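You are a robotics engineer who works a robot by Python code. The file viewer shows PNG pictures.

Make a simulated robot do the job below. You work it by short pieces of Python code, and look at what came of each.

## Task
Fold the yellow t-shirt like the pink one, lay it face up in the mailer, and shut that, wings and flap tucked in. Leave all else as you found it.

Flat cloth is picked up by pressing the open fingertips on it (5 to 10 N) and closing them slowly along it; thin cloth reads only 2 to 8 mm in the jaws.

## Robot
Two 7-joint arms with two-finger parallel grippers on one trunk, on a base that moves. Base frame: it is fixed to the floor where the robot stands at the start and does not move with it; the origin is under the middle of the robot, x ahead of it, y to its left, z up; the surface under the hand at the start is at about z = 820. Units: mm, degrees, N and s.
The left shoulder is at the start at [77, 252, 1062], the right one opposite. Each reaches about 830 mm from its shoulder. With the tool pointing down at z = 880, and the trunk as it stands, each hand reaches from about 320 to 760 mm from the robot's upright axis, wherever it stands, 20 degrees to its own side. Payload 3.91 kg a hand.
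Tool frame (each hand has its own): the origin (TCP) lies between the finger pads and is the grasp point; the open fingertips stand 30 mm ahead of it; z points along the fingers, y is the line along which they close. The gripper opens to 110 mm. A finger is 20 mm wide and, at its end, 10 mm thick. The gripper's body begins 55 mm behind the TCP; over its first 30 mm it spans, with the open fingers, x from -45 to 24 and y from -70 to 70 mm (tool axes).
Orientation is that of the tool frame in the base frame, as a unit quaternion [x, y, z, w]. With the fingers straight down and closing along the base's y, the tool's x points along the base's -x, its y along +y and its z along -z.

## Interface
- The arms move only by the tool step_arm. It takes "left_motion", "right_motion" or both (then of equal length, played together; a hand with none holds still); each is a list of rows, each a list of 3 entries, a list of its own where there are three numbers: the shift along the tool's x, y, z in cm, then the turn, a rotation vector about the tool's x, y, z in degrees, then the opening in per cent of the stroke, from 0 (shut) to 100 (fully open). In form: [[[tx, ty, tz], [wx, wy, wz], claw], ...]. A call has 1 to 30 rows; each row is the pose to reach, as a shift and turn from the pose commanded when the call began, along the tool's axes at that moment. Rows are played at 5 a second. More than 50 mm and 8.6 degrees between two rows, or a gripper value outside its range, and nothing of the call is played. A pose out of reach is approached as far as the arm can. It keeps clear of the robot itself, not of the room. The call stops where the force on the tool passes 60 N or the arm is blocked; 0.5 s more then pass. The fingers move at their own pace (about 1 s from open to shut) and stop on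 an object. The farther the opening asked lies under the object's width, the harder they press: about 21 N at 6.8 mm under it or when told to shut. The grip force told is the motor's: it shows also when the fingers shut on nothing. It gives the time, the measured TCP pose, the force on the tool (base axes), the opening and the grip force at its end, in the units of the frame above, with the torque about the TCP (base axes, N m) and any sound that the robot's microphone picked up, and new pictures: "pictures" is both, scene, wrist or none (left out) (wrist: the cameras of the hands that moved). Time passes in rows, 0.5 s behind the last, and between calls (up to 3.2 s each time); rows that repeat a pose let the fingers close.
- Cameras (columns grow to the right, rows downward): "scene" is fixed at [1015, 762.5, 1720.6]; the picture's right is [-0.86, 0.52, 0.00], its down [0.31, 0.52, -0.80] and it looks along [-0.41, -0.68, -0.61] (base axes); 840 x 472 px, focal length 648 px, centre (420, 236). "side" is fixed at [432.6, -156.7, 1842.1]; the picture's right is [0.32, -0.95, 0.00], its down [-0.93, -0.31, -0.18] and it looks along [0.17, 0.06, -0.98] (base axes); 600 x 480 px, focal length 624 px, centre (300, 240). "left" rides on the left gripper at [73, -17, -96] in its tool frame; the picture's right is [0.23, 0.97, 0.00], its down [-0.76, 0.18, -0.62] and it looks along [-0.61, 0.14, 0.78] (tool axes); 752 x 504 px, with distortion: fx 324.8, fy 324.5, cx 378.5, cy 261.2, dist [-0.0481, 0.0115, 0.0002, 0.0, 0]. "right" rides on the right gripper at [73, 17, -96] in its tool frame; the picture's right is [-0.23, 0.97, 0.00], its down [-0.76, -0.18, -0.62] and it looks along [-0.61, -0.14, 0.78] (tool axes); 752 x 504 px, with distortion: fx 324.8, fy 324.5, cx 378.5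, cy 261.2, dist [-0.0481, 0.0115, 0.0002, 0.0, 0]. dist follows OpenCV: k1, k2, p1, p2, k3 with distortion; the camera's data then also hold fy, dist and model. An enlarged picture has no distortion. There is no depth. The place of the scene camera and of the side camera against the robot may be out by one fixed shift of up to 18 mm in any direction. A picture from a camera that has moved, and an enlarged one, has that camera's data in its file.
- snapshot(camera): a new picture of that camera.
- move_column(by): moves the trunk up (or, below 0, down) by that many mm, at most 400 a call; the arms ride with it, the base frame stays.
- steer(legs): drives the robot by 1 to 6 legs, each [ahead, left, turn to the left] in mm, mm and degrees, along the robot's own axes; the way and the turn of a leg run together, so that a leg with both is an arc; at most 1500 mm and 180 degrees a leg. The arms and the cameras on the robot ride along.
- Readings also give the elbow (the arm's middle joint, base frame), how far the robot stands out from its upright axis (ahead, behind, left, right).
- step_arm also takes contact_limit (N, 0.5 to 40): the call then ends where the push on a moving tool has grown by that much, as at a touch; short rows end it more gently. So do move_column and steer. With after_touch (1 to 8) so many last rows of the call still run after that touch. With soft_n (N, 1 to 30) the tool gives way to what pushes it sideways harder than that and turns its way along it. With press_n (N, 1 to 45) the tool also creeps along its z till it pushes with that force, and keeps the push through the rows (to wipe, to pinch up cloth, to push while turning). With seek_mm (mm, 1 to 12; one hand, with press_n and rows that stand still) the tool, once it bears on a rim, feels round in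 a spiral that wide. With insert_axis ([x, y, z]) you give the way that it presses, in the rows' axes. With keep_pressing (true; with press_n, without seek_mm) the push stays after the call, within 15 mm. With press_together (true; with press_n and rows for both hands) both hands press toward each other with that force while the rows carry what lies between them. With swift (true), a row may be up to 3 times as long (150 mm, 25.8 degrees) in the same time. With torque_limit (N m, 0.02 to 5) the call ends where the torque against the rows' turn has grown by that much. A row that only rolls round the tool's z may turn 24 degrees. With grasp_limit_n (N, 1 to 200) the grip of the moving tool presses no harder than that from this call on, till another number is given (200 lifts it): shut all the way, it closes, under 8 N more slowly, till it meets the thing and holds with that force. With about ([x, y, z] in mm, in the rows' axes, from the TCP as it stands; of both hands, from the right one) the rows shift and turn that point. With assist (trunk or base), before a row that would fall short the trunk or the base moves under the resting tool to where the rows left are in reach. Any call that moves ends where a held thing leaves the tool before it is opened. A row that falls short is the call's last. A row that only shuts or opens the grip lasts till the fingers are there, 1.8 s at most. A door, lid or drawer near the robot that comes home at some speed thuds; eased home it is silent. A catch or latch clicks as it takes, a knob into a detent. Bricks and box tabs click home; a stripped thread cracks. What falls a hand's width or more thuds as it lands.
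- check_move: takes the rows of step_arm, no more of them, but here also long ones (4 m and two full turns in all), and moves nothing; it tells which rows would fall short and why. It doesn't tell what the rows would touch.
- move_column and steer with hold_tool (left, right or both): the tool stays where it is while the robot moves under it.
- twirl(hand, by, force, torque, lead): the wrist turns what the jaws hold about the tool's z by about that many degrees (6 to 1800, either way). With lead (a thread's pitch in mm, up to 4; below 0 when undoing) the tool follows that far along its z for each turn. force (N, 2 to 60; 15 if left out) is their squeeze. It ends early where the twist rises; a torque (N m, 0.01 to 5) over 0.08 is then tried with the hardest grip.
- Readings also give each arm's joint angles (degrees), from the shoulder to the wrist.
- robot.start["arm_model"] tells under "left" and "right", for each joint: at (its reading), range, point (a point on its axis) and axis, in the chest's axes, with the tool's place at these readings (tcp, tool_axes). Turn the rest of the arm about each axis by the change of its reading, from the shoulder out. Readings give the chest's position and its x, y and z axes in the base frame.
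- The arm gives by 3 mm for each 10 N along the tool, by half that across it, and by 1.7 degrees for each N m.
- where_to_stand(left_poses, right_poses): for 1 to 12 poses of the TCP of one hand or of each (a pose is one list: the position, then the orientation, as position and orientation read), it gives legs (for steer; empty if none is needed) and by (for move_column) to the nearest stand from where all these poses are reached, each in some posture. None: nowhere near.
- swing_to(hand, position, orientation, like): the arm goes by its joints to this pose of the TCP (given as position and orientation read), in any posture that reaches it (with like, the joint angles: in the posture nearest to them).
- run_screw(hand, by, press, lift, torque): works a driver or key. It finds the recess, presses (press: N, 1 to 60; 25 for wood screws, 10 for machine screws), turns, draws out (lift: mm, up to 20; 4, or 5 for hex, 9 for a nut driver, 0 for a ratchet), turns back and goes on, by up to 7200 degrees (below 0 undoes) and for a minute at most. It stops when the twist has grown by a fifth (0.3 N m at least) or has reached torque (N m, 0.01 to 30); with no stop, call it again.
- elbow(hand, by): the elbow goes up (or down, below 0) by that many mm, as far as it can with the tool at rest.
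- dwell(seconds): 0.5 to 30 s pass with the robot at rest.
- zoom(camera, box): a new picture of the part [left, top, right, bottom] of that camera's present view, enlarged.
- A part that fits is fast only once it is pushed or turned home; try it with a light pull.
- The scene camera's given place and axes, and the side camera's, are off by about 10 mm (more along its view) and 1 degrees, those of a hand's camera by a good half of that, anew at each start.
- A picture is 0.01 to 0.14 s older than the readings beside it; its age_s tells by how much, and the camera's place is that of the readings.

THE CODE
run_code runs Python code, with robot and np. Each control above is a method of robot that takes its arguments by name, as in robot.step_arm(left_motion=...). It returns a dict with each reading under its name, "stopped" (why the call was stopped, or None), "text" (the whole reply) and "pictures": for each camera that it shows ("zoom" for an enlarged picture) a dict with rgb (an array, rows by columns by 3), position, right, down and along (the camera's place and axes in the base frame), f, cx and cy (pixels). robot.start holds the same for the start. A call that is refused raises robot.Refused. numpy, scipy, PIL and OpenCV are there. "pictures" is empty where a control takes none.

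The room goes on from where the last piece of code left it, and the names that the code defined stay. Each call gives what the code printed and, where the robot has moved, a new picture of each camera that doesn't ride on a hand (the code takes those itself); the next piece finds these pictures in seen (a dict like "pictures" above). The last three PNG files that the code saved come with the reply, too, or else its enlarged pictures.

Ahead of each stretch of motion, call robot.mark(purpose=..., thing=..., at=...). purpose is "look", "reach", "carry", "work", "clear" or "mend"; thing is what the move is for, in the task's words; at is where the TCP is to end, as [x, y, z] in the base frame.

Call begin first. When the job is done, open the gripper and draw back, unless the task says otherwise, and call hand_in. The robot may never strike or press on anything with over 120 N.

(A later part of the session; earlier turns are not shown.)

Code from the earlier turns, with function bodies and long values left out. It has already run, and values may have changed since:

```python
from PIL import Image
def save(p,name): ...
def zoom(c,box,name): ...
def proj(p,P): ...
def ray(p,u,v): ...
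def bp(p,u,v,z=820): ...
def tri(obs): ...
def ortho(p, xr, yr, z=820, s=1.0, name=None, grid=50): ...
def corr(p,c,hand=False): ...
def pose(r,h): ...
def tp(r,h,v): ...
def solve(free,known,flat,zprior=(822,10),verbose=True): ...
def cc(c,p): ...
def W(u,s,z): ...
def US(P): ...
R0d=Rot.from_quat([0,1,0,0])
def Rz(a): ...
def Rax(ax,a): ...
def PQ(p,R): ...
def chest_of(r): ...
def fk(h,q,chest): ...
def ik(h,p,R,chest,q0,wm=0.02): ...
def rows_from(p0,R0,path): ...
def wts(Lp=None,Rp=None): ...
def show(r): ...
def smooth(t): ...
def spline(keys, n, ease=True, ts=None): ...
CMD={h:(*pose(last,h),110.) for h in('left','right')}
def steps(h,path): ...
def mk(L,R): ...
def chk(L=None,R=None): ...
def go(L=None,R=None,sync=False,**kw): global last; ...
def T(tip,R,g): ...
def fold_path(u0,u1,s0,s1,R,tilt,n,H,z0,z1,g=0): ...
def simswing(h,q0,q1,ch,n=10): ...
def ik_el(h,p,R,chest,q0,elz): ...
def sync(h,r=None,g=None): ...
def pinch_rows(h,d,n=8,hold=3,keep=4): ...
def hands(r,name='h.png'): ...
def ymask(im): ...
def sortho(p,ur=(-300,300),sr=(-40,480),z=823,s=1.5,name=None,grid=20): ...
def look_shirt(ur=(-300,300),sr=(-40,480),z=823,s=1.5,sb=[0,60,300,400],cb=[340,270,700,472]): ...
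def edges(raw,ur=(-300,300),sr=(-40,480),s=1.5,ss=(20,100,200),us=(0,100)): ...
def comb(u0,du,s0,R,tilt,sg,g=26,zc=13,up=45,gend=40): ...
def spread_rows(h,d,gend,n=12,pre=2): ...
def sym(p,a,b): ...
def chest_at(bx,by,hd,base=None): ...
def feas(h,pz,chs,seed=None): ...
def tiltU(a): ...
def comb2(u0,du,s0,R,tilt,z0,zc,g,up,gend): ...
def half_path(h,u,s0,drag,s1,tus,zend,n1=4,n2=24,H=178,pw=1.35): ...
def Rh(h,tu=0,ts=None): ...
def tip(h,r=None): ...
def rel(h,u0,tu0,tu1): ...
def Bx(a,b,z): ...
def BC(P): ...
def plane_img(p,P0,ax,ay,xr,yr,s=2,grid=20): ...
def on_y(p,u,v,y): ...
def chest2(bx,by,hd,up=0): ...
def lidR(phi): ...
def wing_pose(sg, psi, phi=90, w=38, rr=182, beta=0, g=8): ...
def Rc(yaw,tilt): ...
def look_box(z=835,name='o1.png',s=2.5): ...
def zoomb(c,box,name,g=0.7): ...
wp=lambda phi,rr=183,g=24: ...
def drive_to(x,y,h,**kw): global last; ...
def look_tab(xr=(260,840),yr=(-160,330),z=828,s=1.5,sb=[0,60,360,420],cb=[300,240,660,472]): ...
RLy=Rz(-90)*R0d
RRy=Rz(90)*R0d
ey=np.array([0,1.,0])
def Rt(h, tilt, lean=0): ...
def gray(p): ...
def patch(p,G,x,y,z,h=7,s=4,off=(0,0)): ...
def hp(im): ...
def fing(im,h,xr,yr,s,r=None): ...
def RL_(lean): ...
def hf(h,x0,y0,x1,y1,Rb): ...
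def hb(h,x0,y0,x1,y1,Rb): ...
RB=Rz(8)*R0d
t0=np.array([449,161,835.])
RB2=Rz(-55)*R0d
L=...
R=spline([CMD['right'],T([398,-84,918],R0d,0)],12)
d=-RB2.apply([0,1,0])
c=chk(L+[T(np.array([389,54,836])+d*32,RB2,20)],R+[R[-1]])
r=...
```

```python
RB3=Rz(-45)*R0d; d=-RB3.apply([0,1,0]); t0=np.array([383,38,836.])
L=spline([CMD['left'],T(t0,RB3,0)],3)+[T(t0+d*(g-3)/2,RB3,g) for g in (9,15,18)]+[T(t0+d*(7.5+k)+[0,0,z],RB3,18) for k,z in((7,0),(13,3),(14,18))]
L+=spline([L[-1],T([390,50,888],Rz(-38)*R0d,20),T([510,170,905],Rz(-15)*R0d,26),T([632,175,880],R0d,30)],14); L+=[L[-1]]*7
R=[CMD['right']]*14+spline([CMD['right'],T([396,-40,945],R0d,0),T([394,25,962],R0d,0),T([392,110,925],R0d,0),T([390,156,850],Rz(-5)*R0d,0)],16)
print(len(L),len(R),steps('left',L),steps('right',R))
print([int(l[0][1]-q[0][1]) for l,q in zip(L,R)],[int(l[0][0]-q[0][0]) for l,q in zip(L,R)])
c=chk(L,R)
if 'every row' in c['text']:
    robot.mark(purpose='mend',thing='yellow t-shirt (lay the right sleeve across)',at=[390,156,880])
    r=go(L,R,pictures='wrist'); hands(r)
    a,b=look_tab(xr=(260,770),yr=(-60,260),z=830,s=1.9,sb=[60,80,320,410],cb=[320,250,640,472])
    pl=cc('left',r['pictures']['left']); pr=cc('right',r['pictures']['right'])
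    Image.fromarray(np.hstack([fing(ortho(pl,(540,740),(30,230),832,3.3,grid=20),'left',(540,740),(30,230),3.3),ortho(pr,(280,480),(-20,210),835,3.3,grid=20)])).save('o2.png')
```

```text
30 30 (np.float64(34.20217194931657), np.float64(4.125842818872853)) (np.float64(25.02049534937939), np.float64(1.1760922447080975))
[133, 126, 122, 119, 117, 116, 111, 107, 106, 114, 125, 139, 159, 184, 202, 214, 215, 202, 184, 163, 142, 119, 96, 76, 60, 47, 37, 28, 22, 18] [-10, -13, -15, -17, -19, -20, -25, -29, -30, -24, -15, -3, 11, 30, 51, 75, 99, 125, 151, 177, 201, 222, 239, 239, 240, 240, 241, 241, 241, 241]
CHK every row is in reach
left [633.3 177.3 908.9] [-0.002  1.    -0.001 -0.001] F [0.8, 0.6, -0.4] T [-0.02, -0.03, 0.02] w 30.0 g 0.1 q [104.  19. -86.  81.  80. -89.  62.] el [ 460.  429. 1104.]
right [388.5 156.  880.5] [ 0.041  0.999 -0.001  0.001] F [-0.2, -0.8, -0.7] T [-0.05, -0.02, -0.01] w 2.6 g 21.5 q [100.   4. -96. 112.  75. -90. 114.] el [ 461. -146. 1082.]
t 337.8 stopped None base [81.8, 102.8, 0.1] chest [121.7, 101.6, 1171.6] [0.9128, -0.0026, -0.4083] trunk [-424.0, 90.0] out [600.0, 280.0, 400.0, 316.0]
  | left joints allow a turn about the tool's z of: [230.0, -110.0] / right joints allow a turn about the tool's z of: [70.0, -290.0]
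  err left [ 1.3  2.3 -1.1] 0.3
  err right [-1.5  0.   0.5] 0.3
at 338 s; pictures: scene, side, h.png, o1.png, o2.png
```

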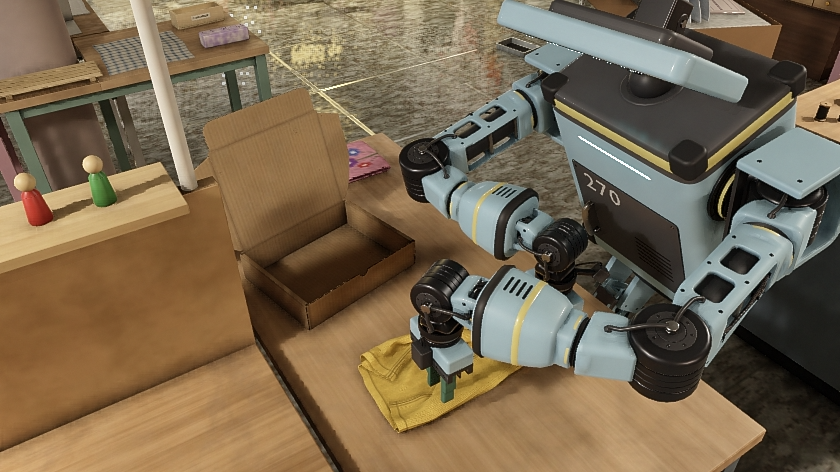

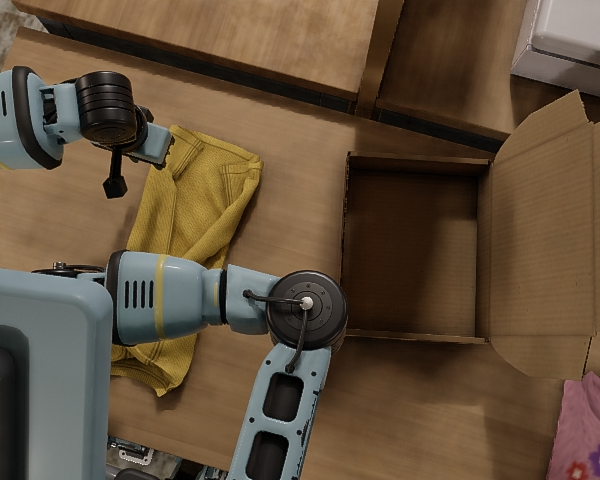

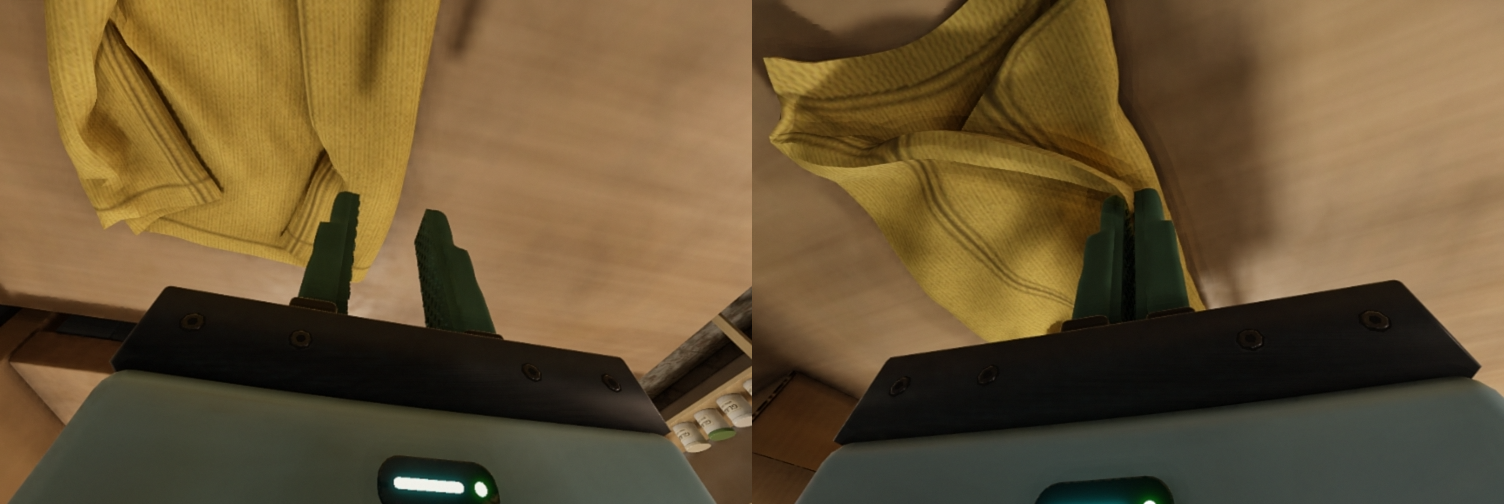

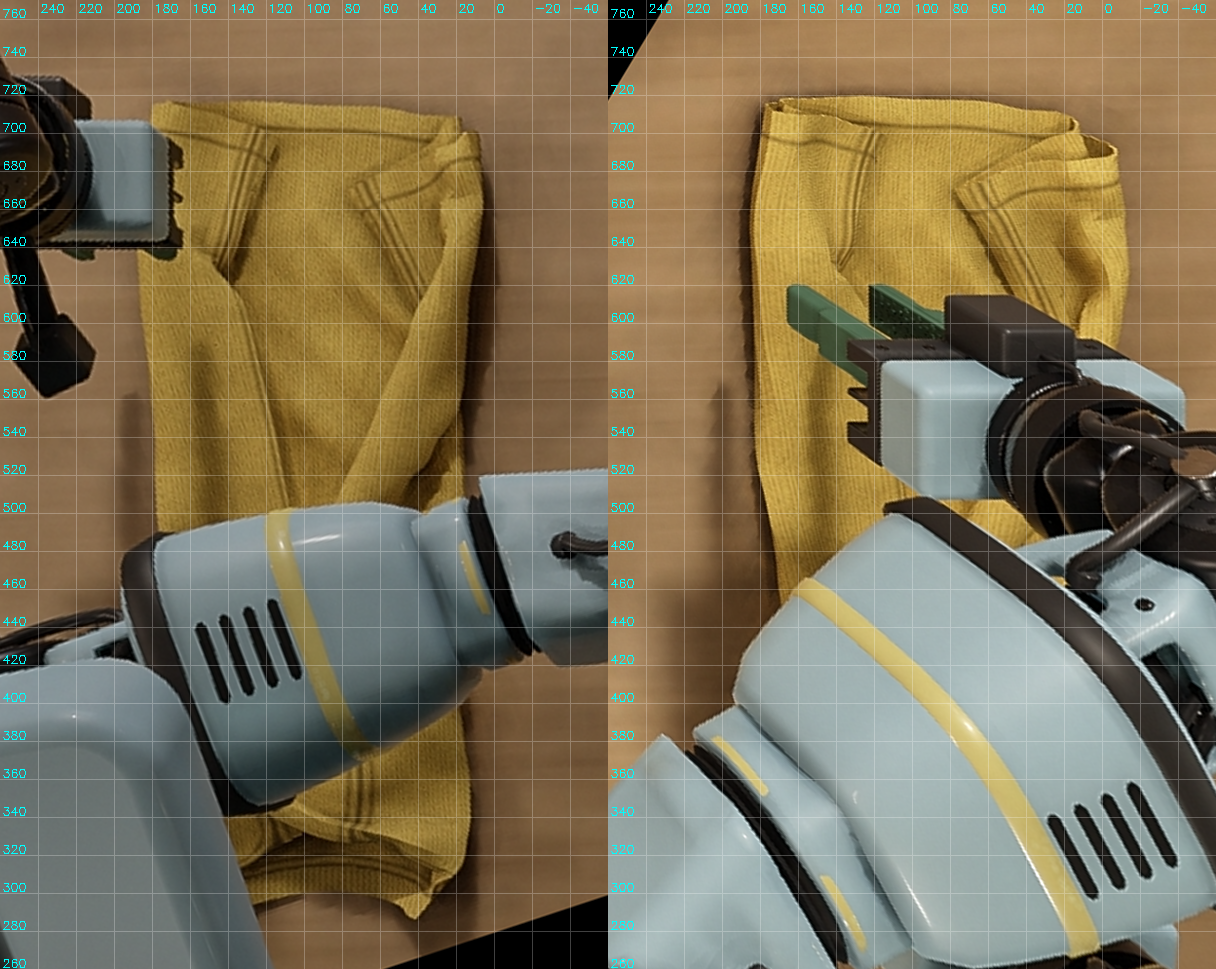

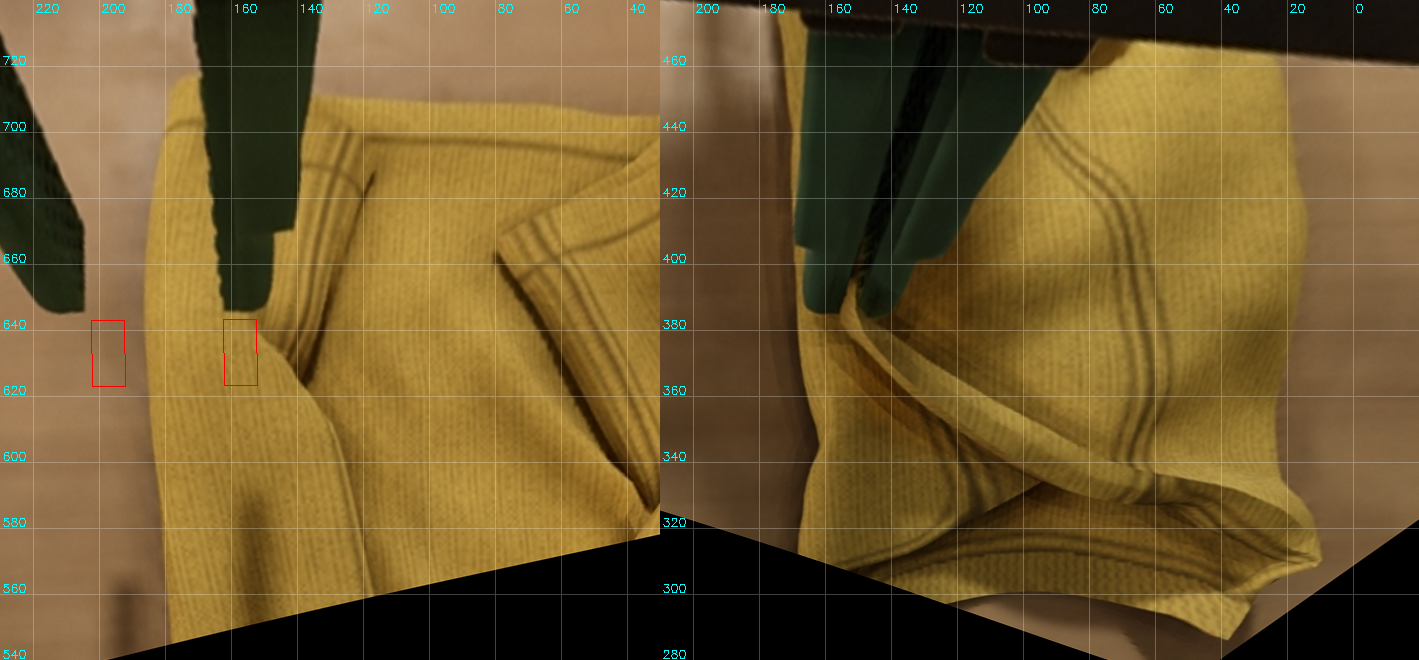

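```python
Rq=Rz(-5)*R0d; d=Rq.apply([0,1,0]); t0=np.array([388,147,840.])
R=spline([CMD['right'],T(t0,Rq,0)],3)+[T(t0+d*(g-3)/2,Rq,g) for g in (8,13,15)]+[T(t0+d*(6+k)+[0,0,z],Rq,15) for k,z in((5,1),(8,8),(7,26))]
R+=spline([R[-1],T([410,110,895],R0d,20),T([520,-40,900],Rz(20)*R0d,26)],11)
RC=Rz(-18)*R0d; dc=RC.apply([0,1,0]); c0=np.array([678,129.5,826.])
L=spline([CMD['left'],T(c0+[-5,5,26],Rz(-15)*R0d,27),T(c0,RC,26)],8)+[T(c0+dc*(26-max(g,4))/2,RC,g) for g in (21,16,11,6,2,0,0,0)]
L+=[L[-1]]*(len(R)-len(L))
print(len(L),len(R),steps('left',L),steps('right',R))
c=chk(L,R)
if 'every row' in c['text']:
    robot.mark(purpose='mend',thing='yellow t-shirt (left flap corner)',at=[681,140,856])
    r=go(L,R,pictures='wrist'); hands(r)
    a,b=look_tab(xr=(260,770),yr=(-60,260),z=830,s=1.9,sb=[60,80,320,410],cb=[320,250,640,472])
    zl=zoomb('left',[200,60,560,301],'z1.png',0.9)
```

```text
20 20 (np.float64(13.214937191105005), np.float64(3.053552634193954)) (np.float64(27.394238197770612), np.float64(3.0178128095216694))
CHK every row is in reach
left [681.7 142.2 854.6] [ 0.154  0.988 -0.001 -0.001] F [-0.1, 0.0, 1.5] T [-0.01, -0.03, -0.06] w 2.6 g 2.9 q [101.   6. -89.  56.  80. -83.  33.] el [ 466.  358. 1093.]
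right [518.8 -41.4 933. ] [-0.173  0.985 -0.005 -0.001] F [-0.3, -0.2, 0.2] T [0.01, 0.0, 0.0] w 25.5 g 0.1 q [107.  38. -89. 114.  84. -90.  57.] el [ 419. -331. 1130.]
t 342.4 stopped None base [81.7, 102.9, 0.1] chest [121.7, 101.6, 1171.0] [0.9124, -0.0026, -0.4093] trunk [-424.0, 90.0] out [652.0, 280.0, 326.0, 493.0]
  | left joints allow a turn about the tool's z of: [200.0, -140.0] / right joints allow a turn about the tool's z of: [110.0, -230.0]
  err left [ 0.3  2.2 -1.4] 0.3
  err right [-1.2 -1.4  3. ] 0.6
at 342 s; pictures: scene, side, h.png, o1.png, z1.png
```

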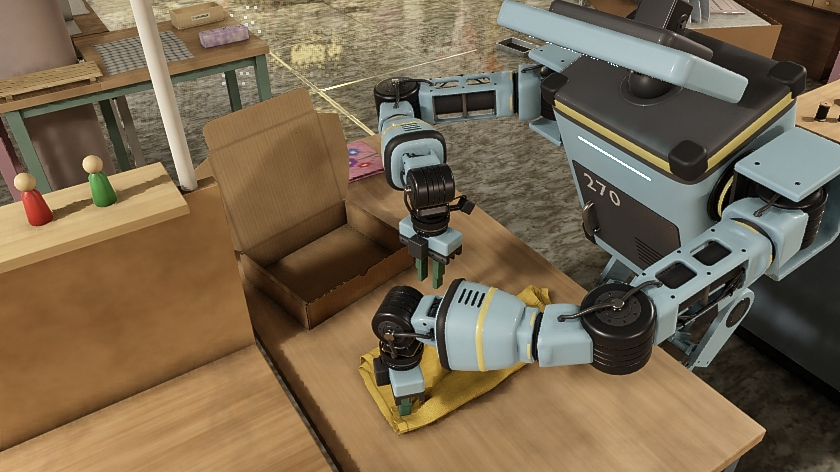

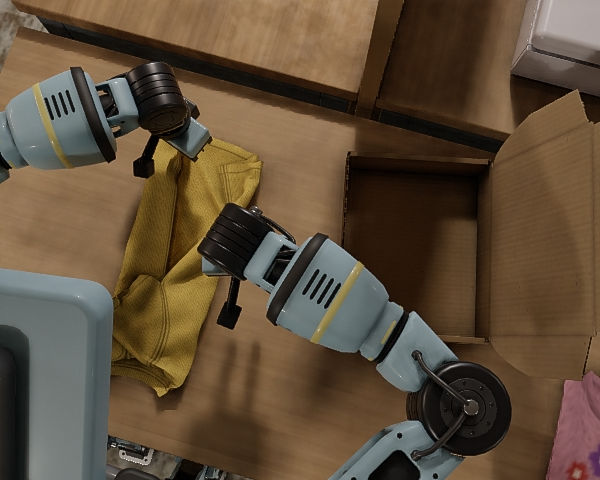

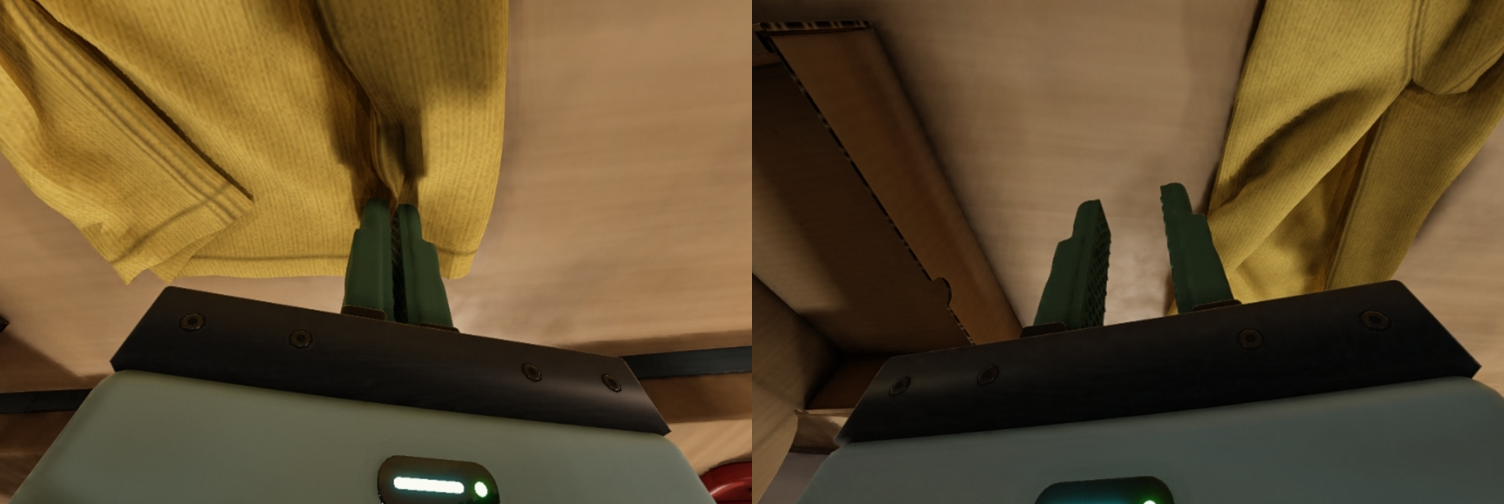

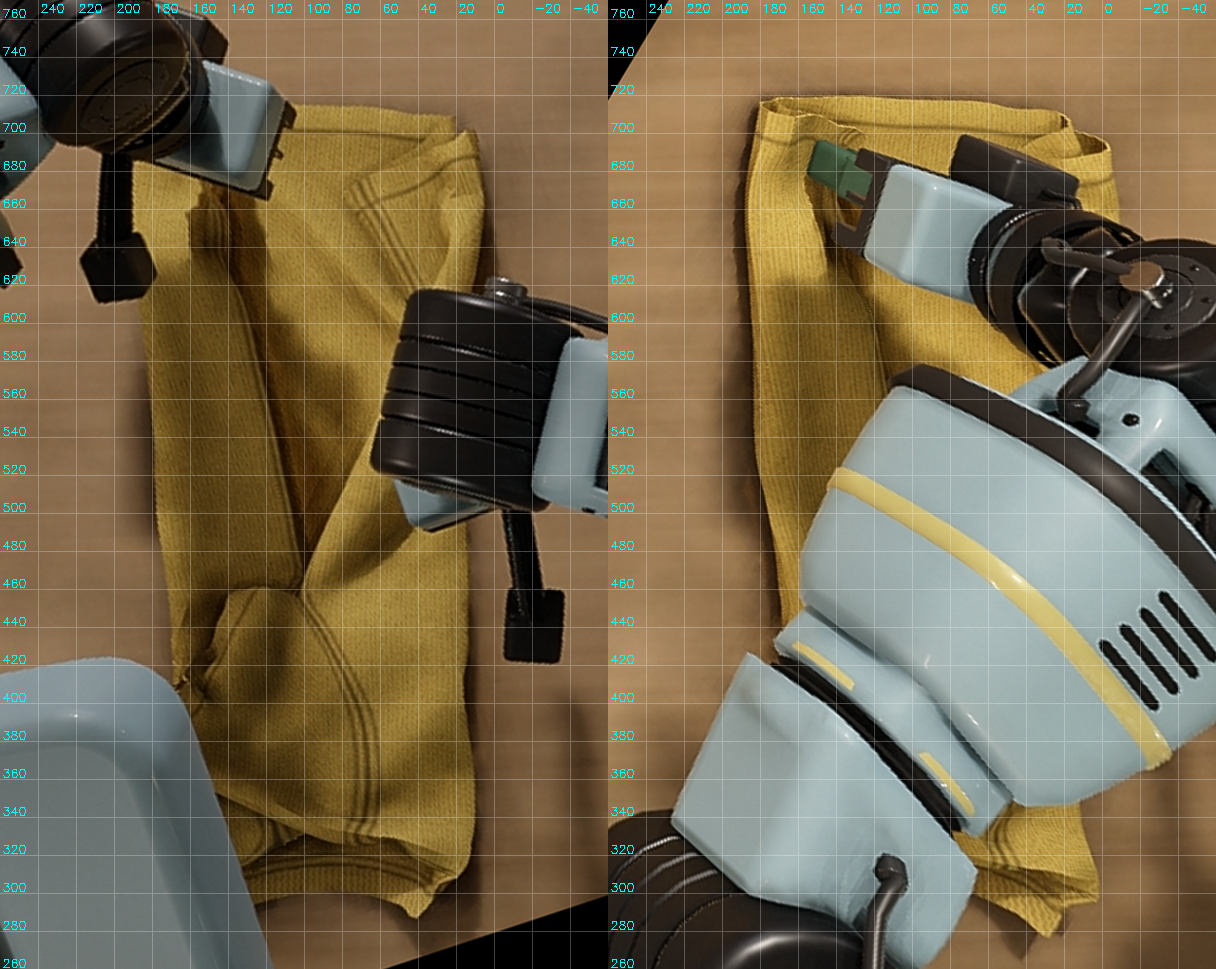

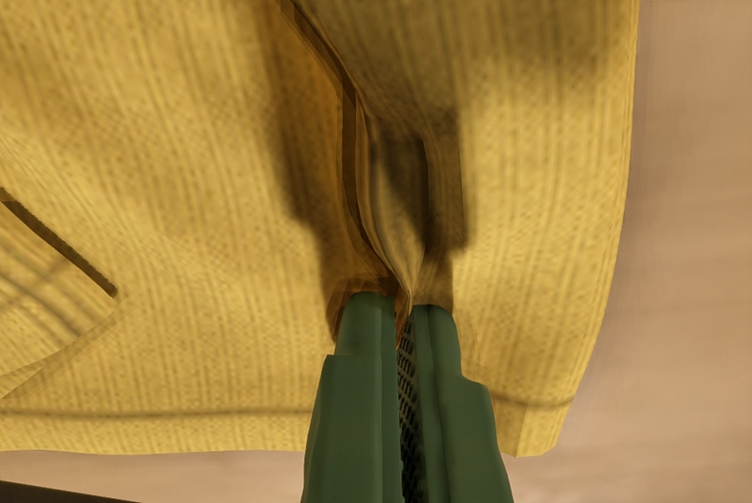

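```python
RC2=Rz(-4)*R0d; d=-RC2.apply([0,1,0]); t0=np.array([695,115,829.])
L=spline([CMD['left'],T([684,136,836],Rz(-14)*R0d,0),T([693,120,836],Rz(-7)*R0d,0),T(t0,RC2,0)],6)+[T(t0+d*(g-3)/2,RC2,g) for g in (8,14,18)]+[T(t0+d*(7.5+k)+[0,0,z],RC2,18) for k,z in((6,0),(11,2),(11,20))]
L+=spline([L[-1],T([692,130,880],Rz(-15)*R0d,22),T([690,215,885],Rz(-65)*R0d,40)],11); L+=[L[-1]]*3
RD=Rz(32)*R0d
R=[CMD['right']]*15+spline([CMD['right'],T([610,30,890],Rz(28)*R0d,26),T([653,62,856],RD,26)],11)
print(len(L),len(R),steps('left',L),steps('right',R))
c=chk(L,R)
if 'every row' in c['text']:
    robot.mark(purpose='mend',thing='yellow t-shirt (draw the left flap in)',at=[653,62,886])
    r=go(L,R,pictures='wrist'); hands(r)
    pl=cc('left',r['pictures']['left']); pr=cc('right',r['pictures']['right'])
    Image.fromarray(np.hstack([ortho(pl,(530,740),(10,220),830,3.3,grid=20),fing(ortho(pr,(530,740),(-30,180),829,3.3,grid=20),'right',(530,740),(-30,180),3.3)])).save('o2.png')
```

```text
26 26 (np.float64(20.875176399047888), np.float64(6.920360631104442)) (np.float64(19.40978042188563), np.float64(1.4109171764327875))
CHK every row is in reach
left [691.9 216.4 913. ] [ 0.535  0.845 -0.001 -0.002] F [0.1, -0.6, 0.3] T [-0.01, 0.02, -0.03] w 39.8 g 0.0 q [106.  18. -87.  65.  83. -88. -17.] el [ 464.  426. 1120.]
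right [653.2  61.6 887.2] [-0.274  0.962 -0.001  0.001] F [-0.4, -0.3, 0.4] T [0.0, -0.02, 0.05] w 25.5 g 0.0 q [105.  10. -90.  69.  82. -85.  27.] el [ 468. -184. 1110.]
t 348.1 stopped None base [81.7, 102.8, 0.1] chest [120.7, 99.9, 1172.5] [0.9132, -0.0026, -0.4074] trunk [-424.0, 90.0] out [669.0, 280.0, 394.0, 349.0]
  | left joints allow a turn about the tool's z of: [150.0, -190.0] / right joints allow a turn about the tool's z of: [150.0, -190.0]
  err left [ 1.9  1.4 -2. ] 0.4
  err right [ 0.2 -0.4  1.2] 0.3
at 348 s; pictures: scene, side, h.png, o2.png
```

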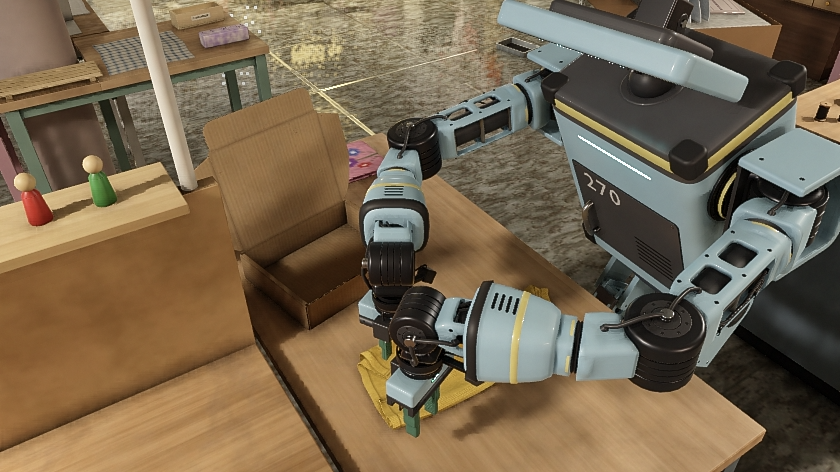

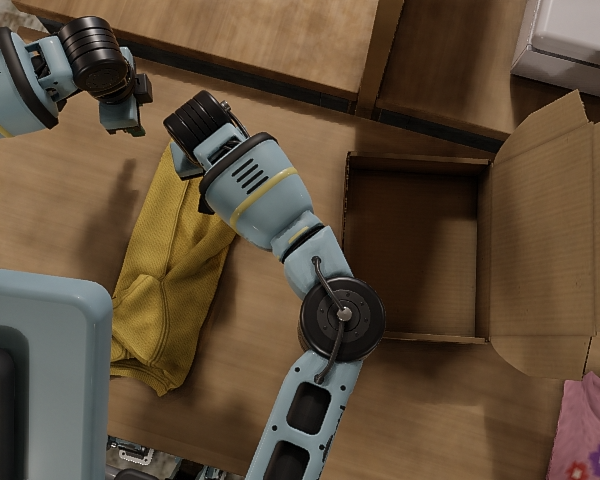

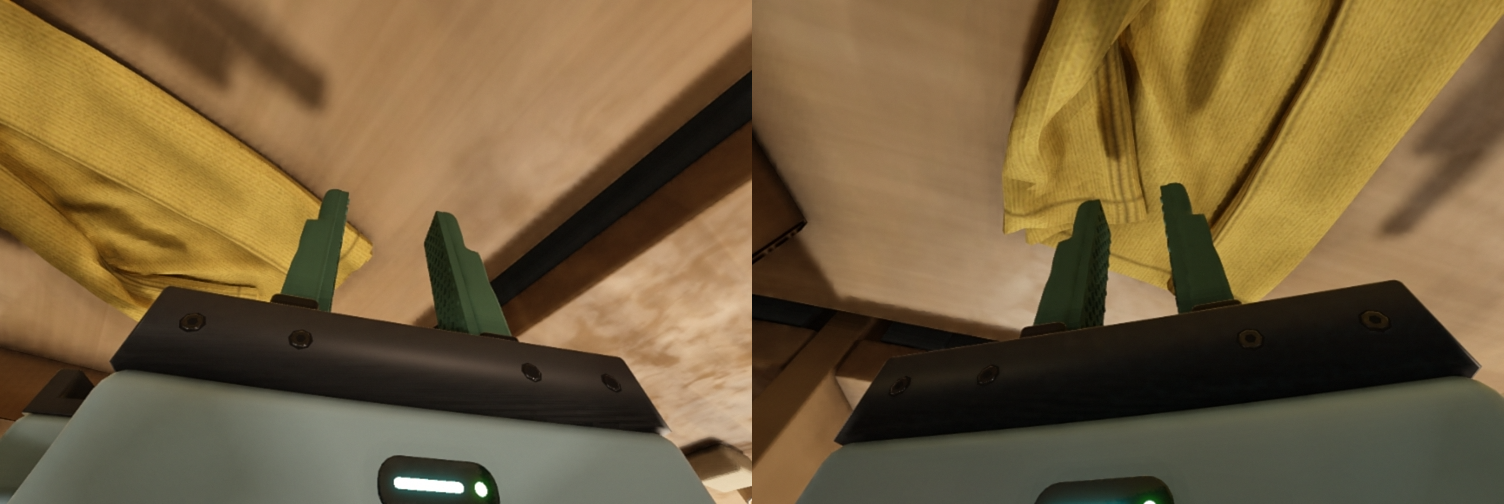

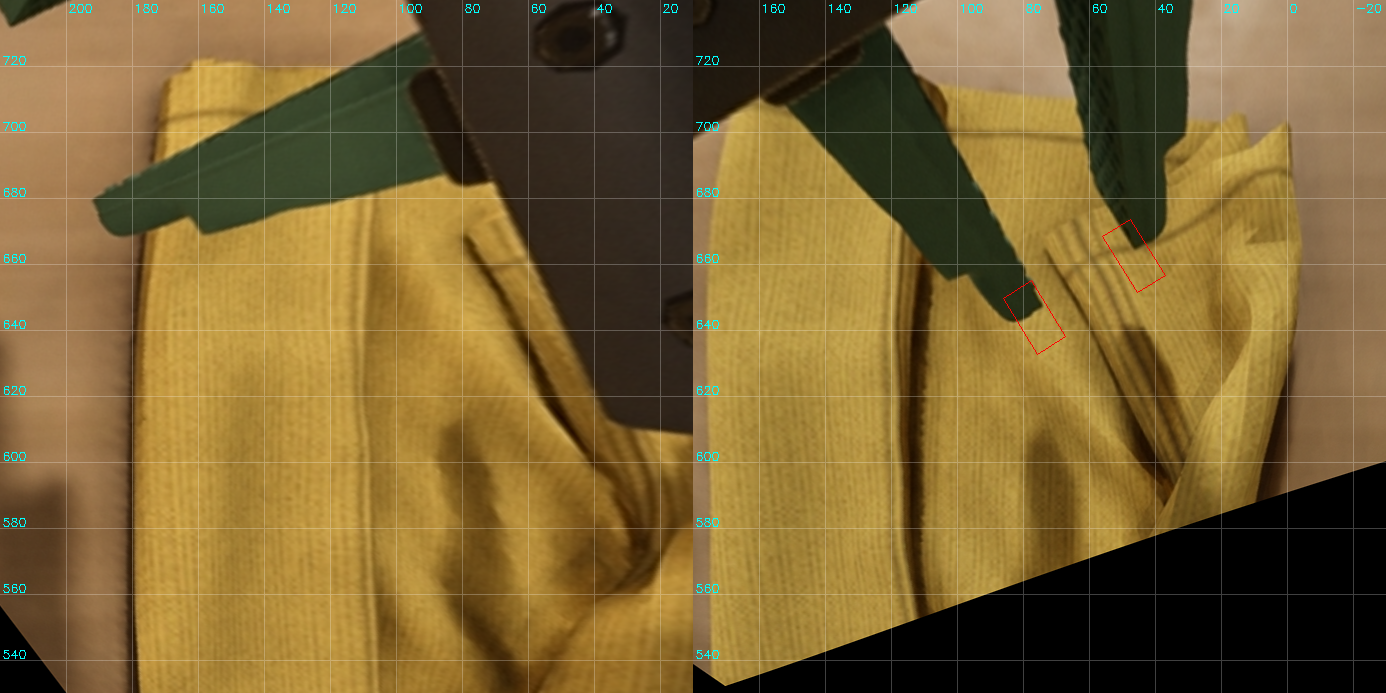

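```python
d=-RD.apply([0,1,0]); c0=np.array([655,61,825.5])
R=spline([CMD['right'],T(c0,RD,27)],4)+[T(c0+d*(27-max(g,4))/2,RD,g) for g in (22,17,12,7,2,0,0,0)]
robot.mark(purpose='mend',thing='yellow t-shirt (right flap corner)',at=[661,51,856])
r=go(None,R)
zr=zoomb('right',[200,60,560,301],'z1.png',0.9)
if 1.8<r['right_width']<7:
    R=spline([CMD['right'],T([668,56,842],Rz(24)*R0d,0),T([686,66,846],Rz(8)*R0d,0),T([697,68,838],R0d,0)],8)
    robot.mark(purpose='mend',thing='yellow t-shirt (draw the right flap straight)',at=[697,68,868])
    r=go(None,R,pictures='wrist'); hands(r)
    pl=cc('left',robot.snapshot(camera='left')['pictures']['left']); pr=cc('right',r['pictures']['right'])
    a=cc('side',robot.zoom(camera='side',box=[60,80,320,410])['pictures']['zoom'])
    Image.fromarray(np.hstack([ortho(a,(280,750),(-30,220),830,1.9,grid=20),ortho(pl,(280,750),(-30,220),830,1.9,grid=20),ortho(pr,(280,750),(-30,220),830,1.9,grid=20)])).save('o2.png')
```

```text
left [691.9 216.4 912.9] [ 0.535  0.845 -0.001 -0.002] F [-0.8, 0.7, -0.2] T [-0.05, -0.02, -0.03] w 39.8 g 0.1 q [106.  18. -87.  65.  83. -88. -17.] el [ 464.  426. 1120.]
right [662.2  50.3 857.3] [-0.274  0.962 -0.002  0.   ] F [-0.5, 0.6, -0.3] T [-0.01, 0.0, -0.01] w 0.1 g 16.3 q [103.  10. -92.  65.  82. -82.  24.] el [ 466. -181. 1098.]
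t 350.8 stopped None base [81.7, 102.8, 0.1] chest [120.7, 99.9, 1172.6] [0.9133, -0.0026, -0.4073] trunk [-424.0, 90.0] out [669.0, 280.0, 394.0, 350.0]
  | right joints allow a turn about the tool's z of: [150.0, -190.0]
  err right [ 1.1 -0.9  1.8] 0.3
at 351 s; pictures: scene, side, z1.png
```

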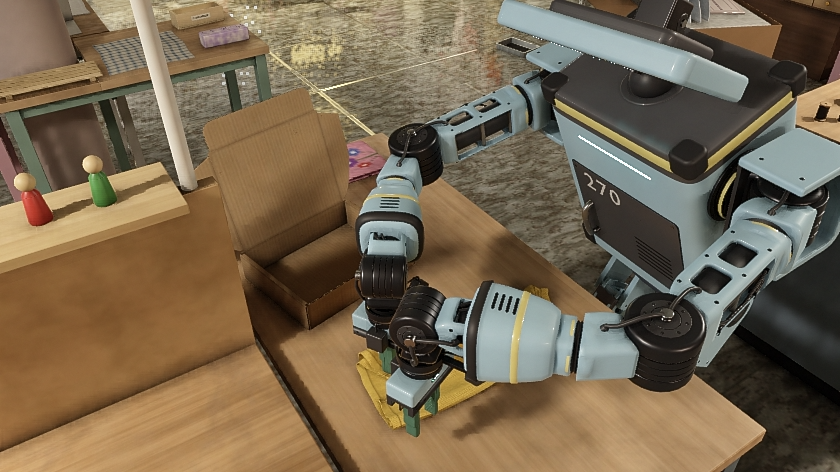

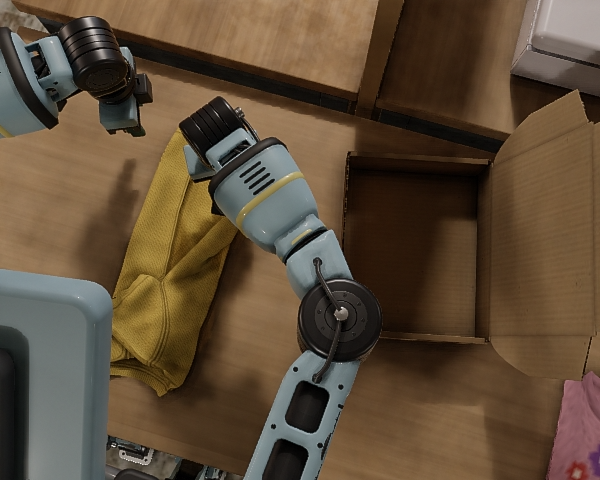

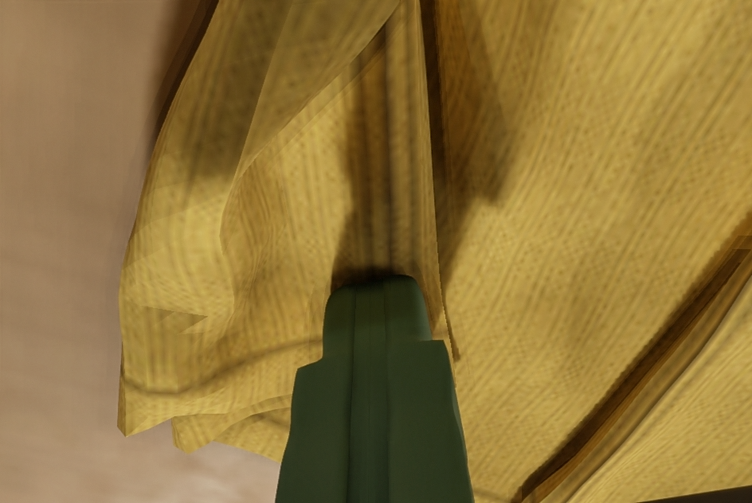

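```python
c0=np.array([655,61,822.7])
R=[T(c0+d*(27-max(g,4))/2+[0,0,z],RD,g) for g,z in((4,9),(14,10),(24,10),(27,7),(27,2),(27,0))]+[T(c0+d*(27-max(g,4))/2,RD,g) for g in (22,17,12,7,2,0,0,0)]
robot.mark(purpose='mend',thing='yellow t-shirt (right flap corner)',at=[661,51,854])
r=go(None,R)
zr=zoomb('right',[200,60,560,301],'z1.png',0.9)
```

```text
left [691.7 216.5 913. ] [ 0.535  0.845 -0.001 -0.002] F [0.1, 0.2, 0.5] T [-0.01, 0.0, 0.0] w 39.8 g 0.0 q [106.  18. -87.  65.  83. -88. -17.] el [ 464.  426. 1120.]
right [660.3  51.  855.2] [-0.275  0.961 -0.002  0.   ] F [-0.8, 0.2, 1.8] T [0.01, 0.0, -0.01] w 2.0 g 21.0 q [102.  10. -92.  65.  81. -82.  24.] el [ 461. -182. 1095.]
t 353.8 stopped None base [81.7, 102.8, 0.1] chest [120.5, 100.0, 1172.6] [0.9134, -0.0026, -0.4071] trunk [-424.0, 90.0] out [669.0, 280.0, 394.0, 349.0]
  | right joints allow a turn about the tool's z of: [150.0, -190.0]
  err right [-0.8 -0.2  2.5] 0.2
at 354 s; pictures: scene, side, z1.png
```

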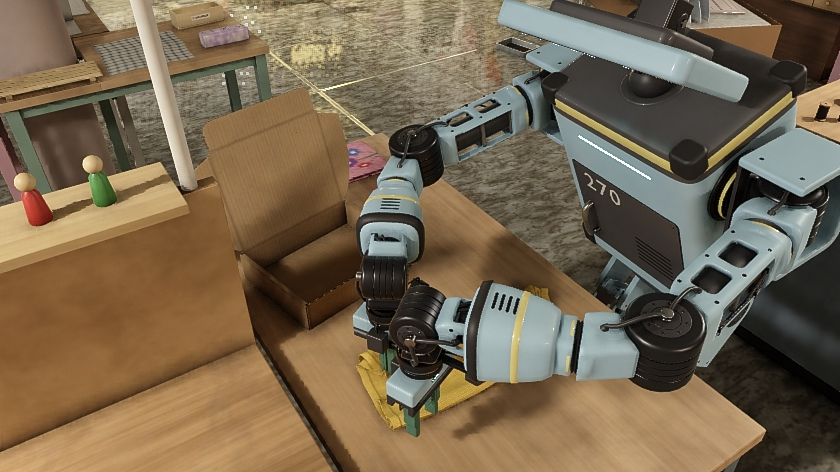

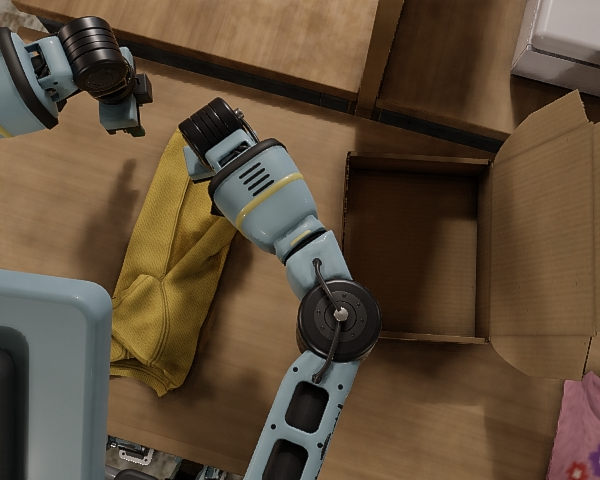

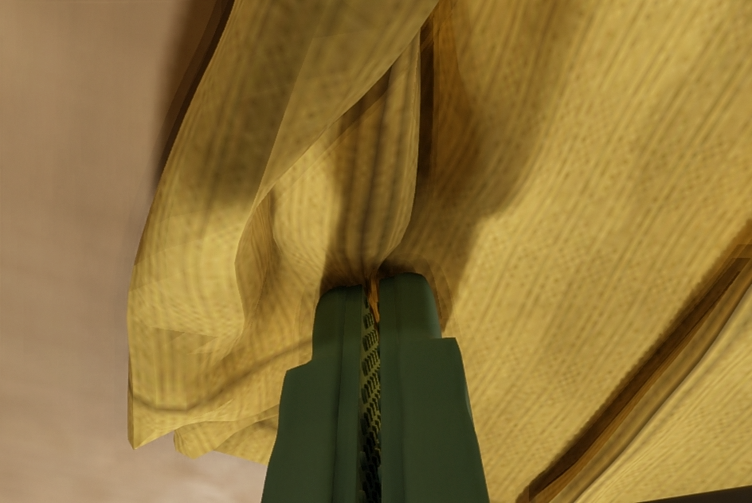

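```python
R=spline([CMD['right'],T([664,58,840],Rz(25)*R0d,0),T([682,73,845],Rz(9)*R0d,0),T([693,78,838],R0d,0)],8)
robot.mark(purpose='mend',thing='yellow t-shirt (draw the right flap straight)',at=[693,78,868])
r=go(None,R,pictures='wrist'); hands(r)
pl=cc('left',robot.snapshot(camera='left')['pictures']['left']); pr=cc('right',r['pictures']['right'])
a=cc('side',robot.zoom(camera='side',box=[60,80,320,410])['pictures']['zoom'])
Image.fromarray(np.hstack([ortho(a,(280,750),(-30,220),830,1.9,grid=20),ortho(pl,(280,750),(-30,220),830,1.9,grid=20),ortho(pr,(280,750),(-30,220),830,1.9,grid=20)])).save('o2.png')
```

```text
left [692.1 216.5 913.3] [ 0.535  0.845 -0.002 -0.002] F [0.4, 0.3, -0.4] T [0.01, 0.02, -0.01] w 39.8 g 0.1 q [106.  18. -87.  65.  83. -88. -17.] el [ 464.  426. 1120.]
right [693.5  77.6 868.1] [-0.001  1.    -0.002  0.001] F [0.2, 0.7, -0.3] T [-0.02, 0.0, 0.01] w 2.0 g 20.6 q [104.   1. -90.  49.  82. -83.  48.] el [ 468. -128. 1104.]
t 356.0 stopped None base [81.8, 102.8, 0.1] chest [121.3, 100.9, 1171.4] [0.9125, -0.0026, -0.409] trunk [-424.0, 90.0] out [670.0, 280.0, 394.0, 309.0]
  | right joints allow a turn about the tool's z of: [120.0, -220.0]
  err right [ 0.5 -0.4  0.1] 0.3
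at 356 s; pictures: scene, side, h.png, o2.png
```

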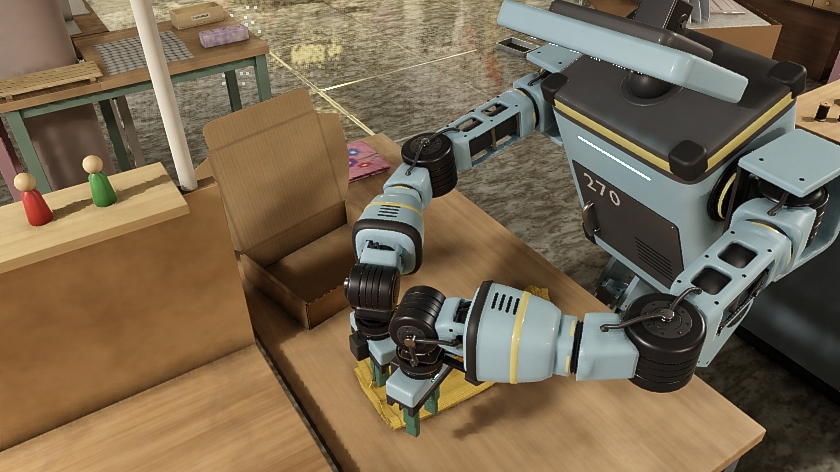

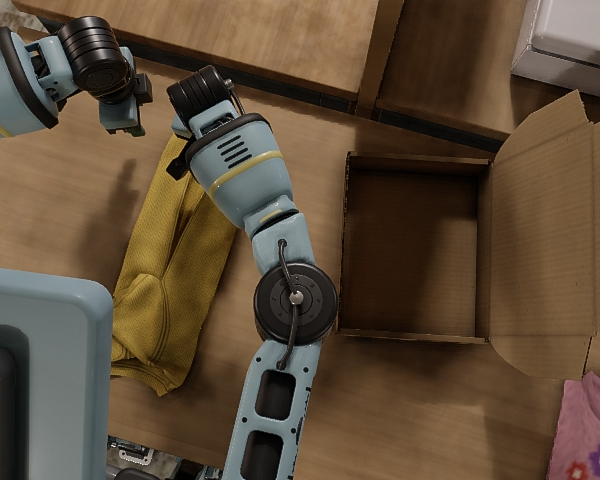

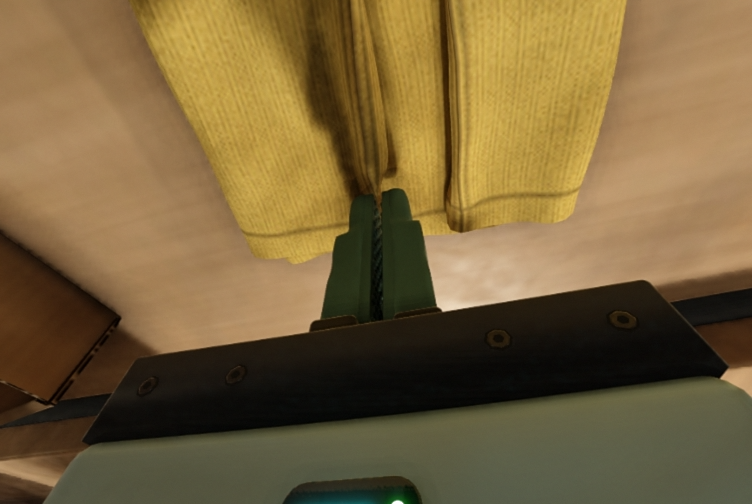

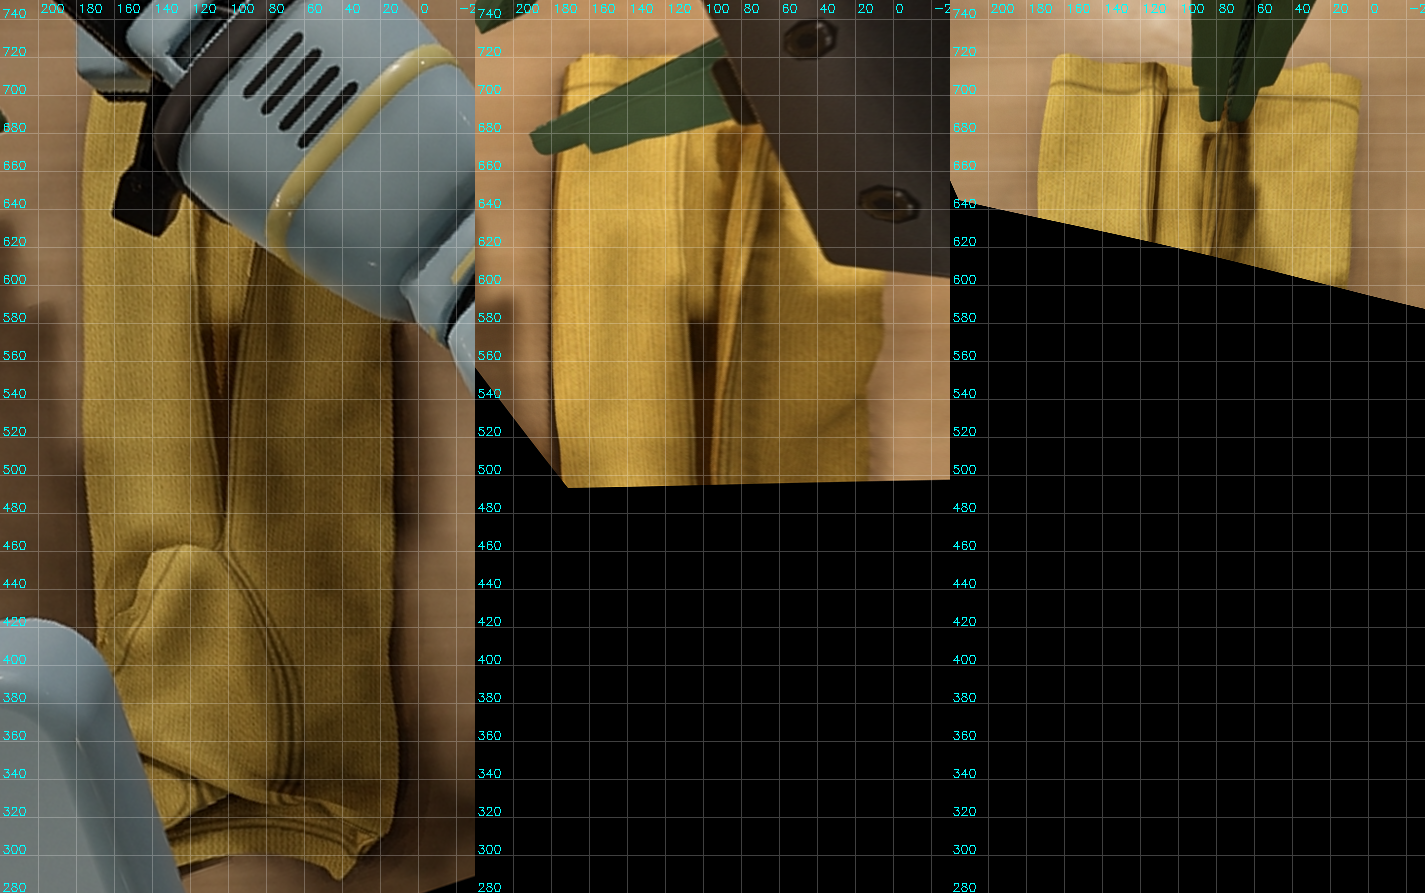

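```python
t0=np.array([693,78,829.])
RLh=Rax(ey,3)*RLy; RRh=Rax(ey,3)*RRy
R=[T(t0+[0,0,3],R0d,0),T(t0,R0d,0)]+[T(t0+ey*(g-2)/2,R0d,g) for g in (7,12,15)]+[T(t0+[0,6.5+k,z],R0d,15) for k,z in((4,1),(6,10),(4,26))]
R+=spline([R[-1],T([696,60,872],Rz(35)*R0d,26),T([699,32,866],Rz(78)*R0d,36),T([699,30,846],RRh,38)],15)
L=[CMD['left']]*13+spline([CMD['left'],T([704,165,872],Rz(-84)*R0d,39),T([705,151,846],RLh,38)],10)
print(len(L),len(R),steps('left',L),steps('right',R))
c=chk(L,R)
if 'every row' in c['text']:
    robot.mark(purpose='reach',thing='yellow t-shirt (hem corners)',at=[705,151,876])
    r=go(L,R,pictures='wrist'); hands(r)
    pl=cc('left',r['pictures']['left']); pr=cc('right',r['pictures']['right'])
    a=cc('side',robot.zoom(camera='side',box=[60,200,320,410])['pictures']['zoom'])
    i1=fing(ortho(pl,(630,750),(90,210),828,4,grid=20),'left',(630,750),(90,210),4); i2=fing(ortho(pr,(630,750),(-30,90),828,4,grid=20),'right',(630,750),(-30,90),4)
    Image.fromarray(np.hstack([i1,i2,ortho(a,(260,500),(-20,210),832,2,grid=20)])).save('o2.png')
```

```text
23 23 (np.float64(11.259622688447294), np.float64(3.1877412509750553)) (np.float64(16.1245154965971), np.float64(7.523971568532483))
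CHK every row is in reach
left [706.4 153.  872.9] [ 0.705  0.708 -0.02  -0.02 ] F [0.0, 0.1, -0.4] T [-0.02, -0.03, 0.05] w 38.7 g 0.1 q [104.   2. -87.  42.  83. -86. -49.] el [ 466.  329. 1101.]
right [700.4  29.1 878.6] [-0.705  0.709  0.017 -0.02 ] F [0.6, -0.3, -1.2] T [-0.01, 0.0, -0.01] w 36.9 g 0.1 q [105.   6. -90.  50.  86. -85. -46.] el [ 469. -161. 1109.]
t 361.3 stopped None base [81.7, 102.8, 0.1] chest [121.3, 100.8, 1170.9] [0.9121, -0.0026, -0.4099] trunk [-424.0, 90.0] out [689.0, 280.0, 311.0, 326.0]
  | left joints allow a turn about the tool's z of: [120.0, -220.0] / right joints allow a turn about the tool's z of: [220.0, -120.0]
  err left [-0.2  2.  -3.1] 0.3
  err right [-0.2 -0.9  2.6] 0.4
at 361 s; pictures: scene, side, h.png, o2.png
```

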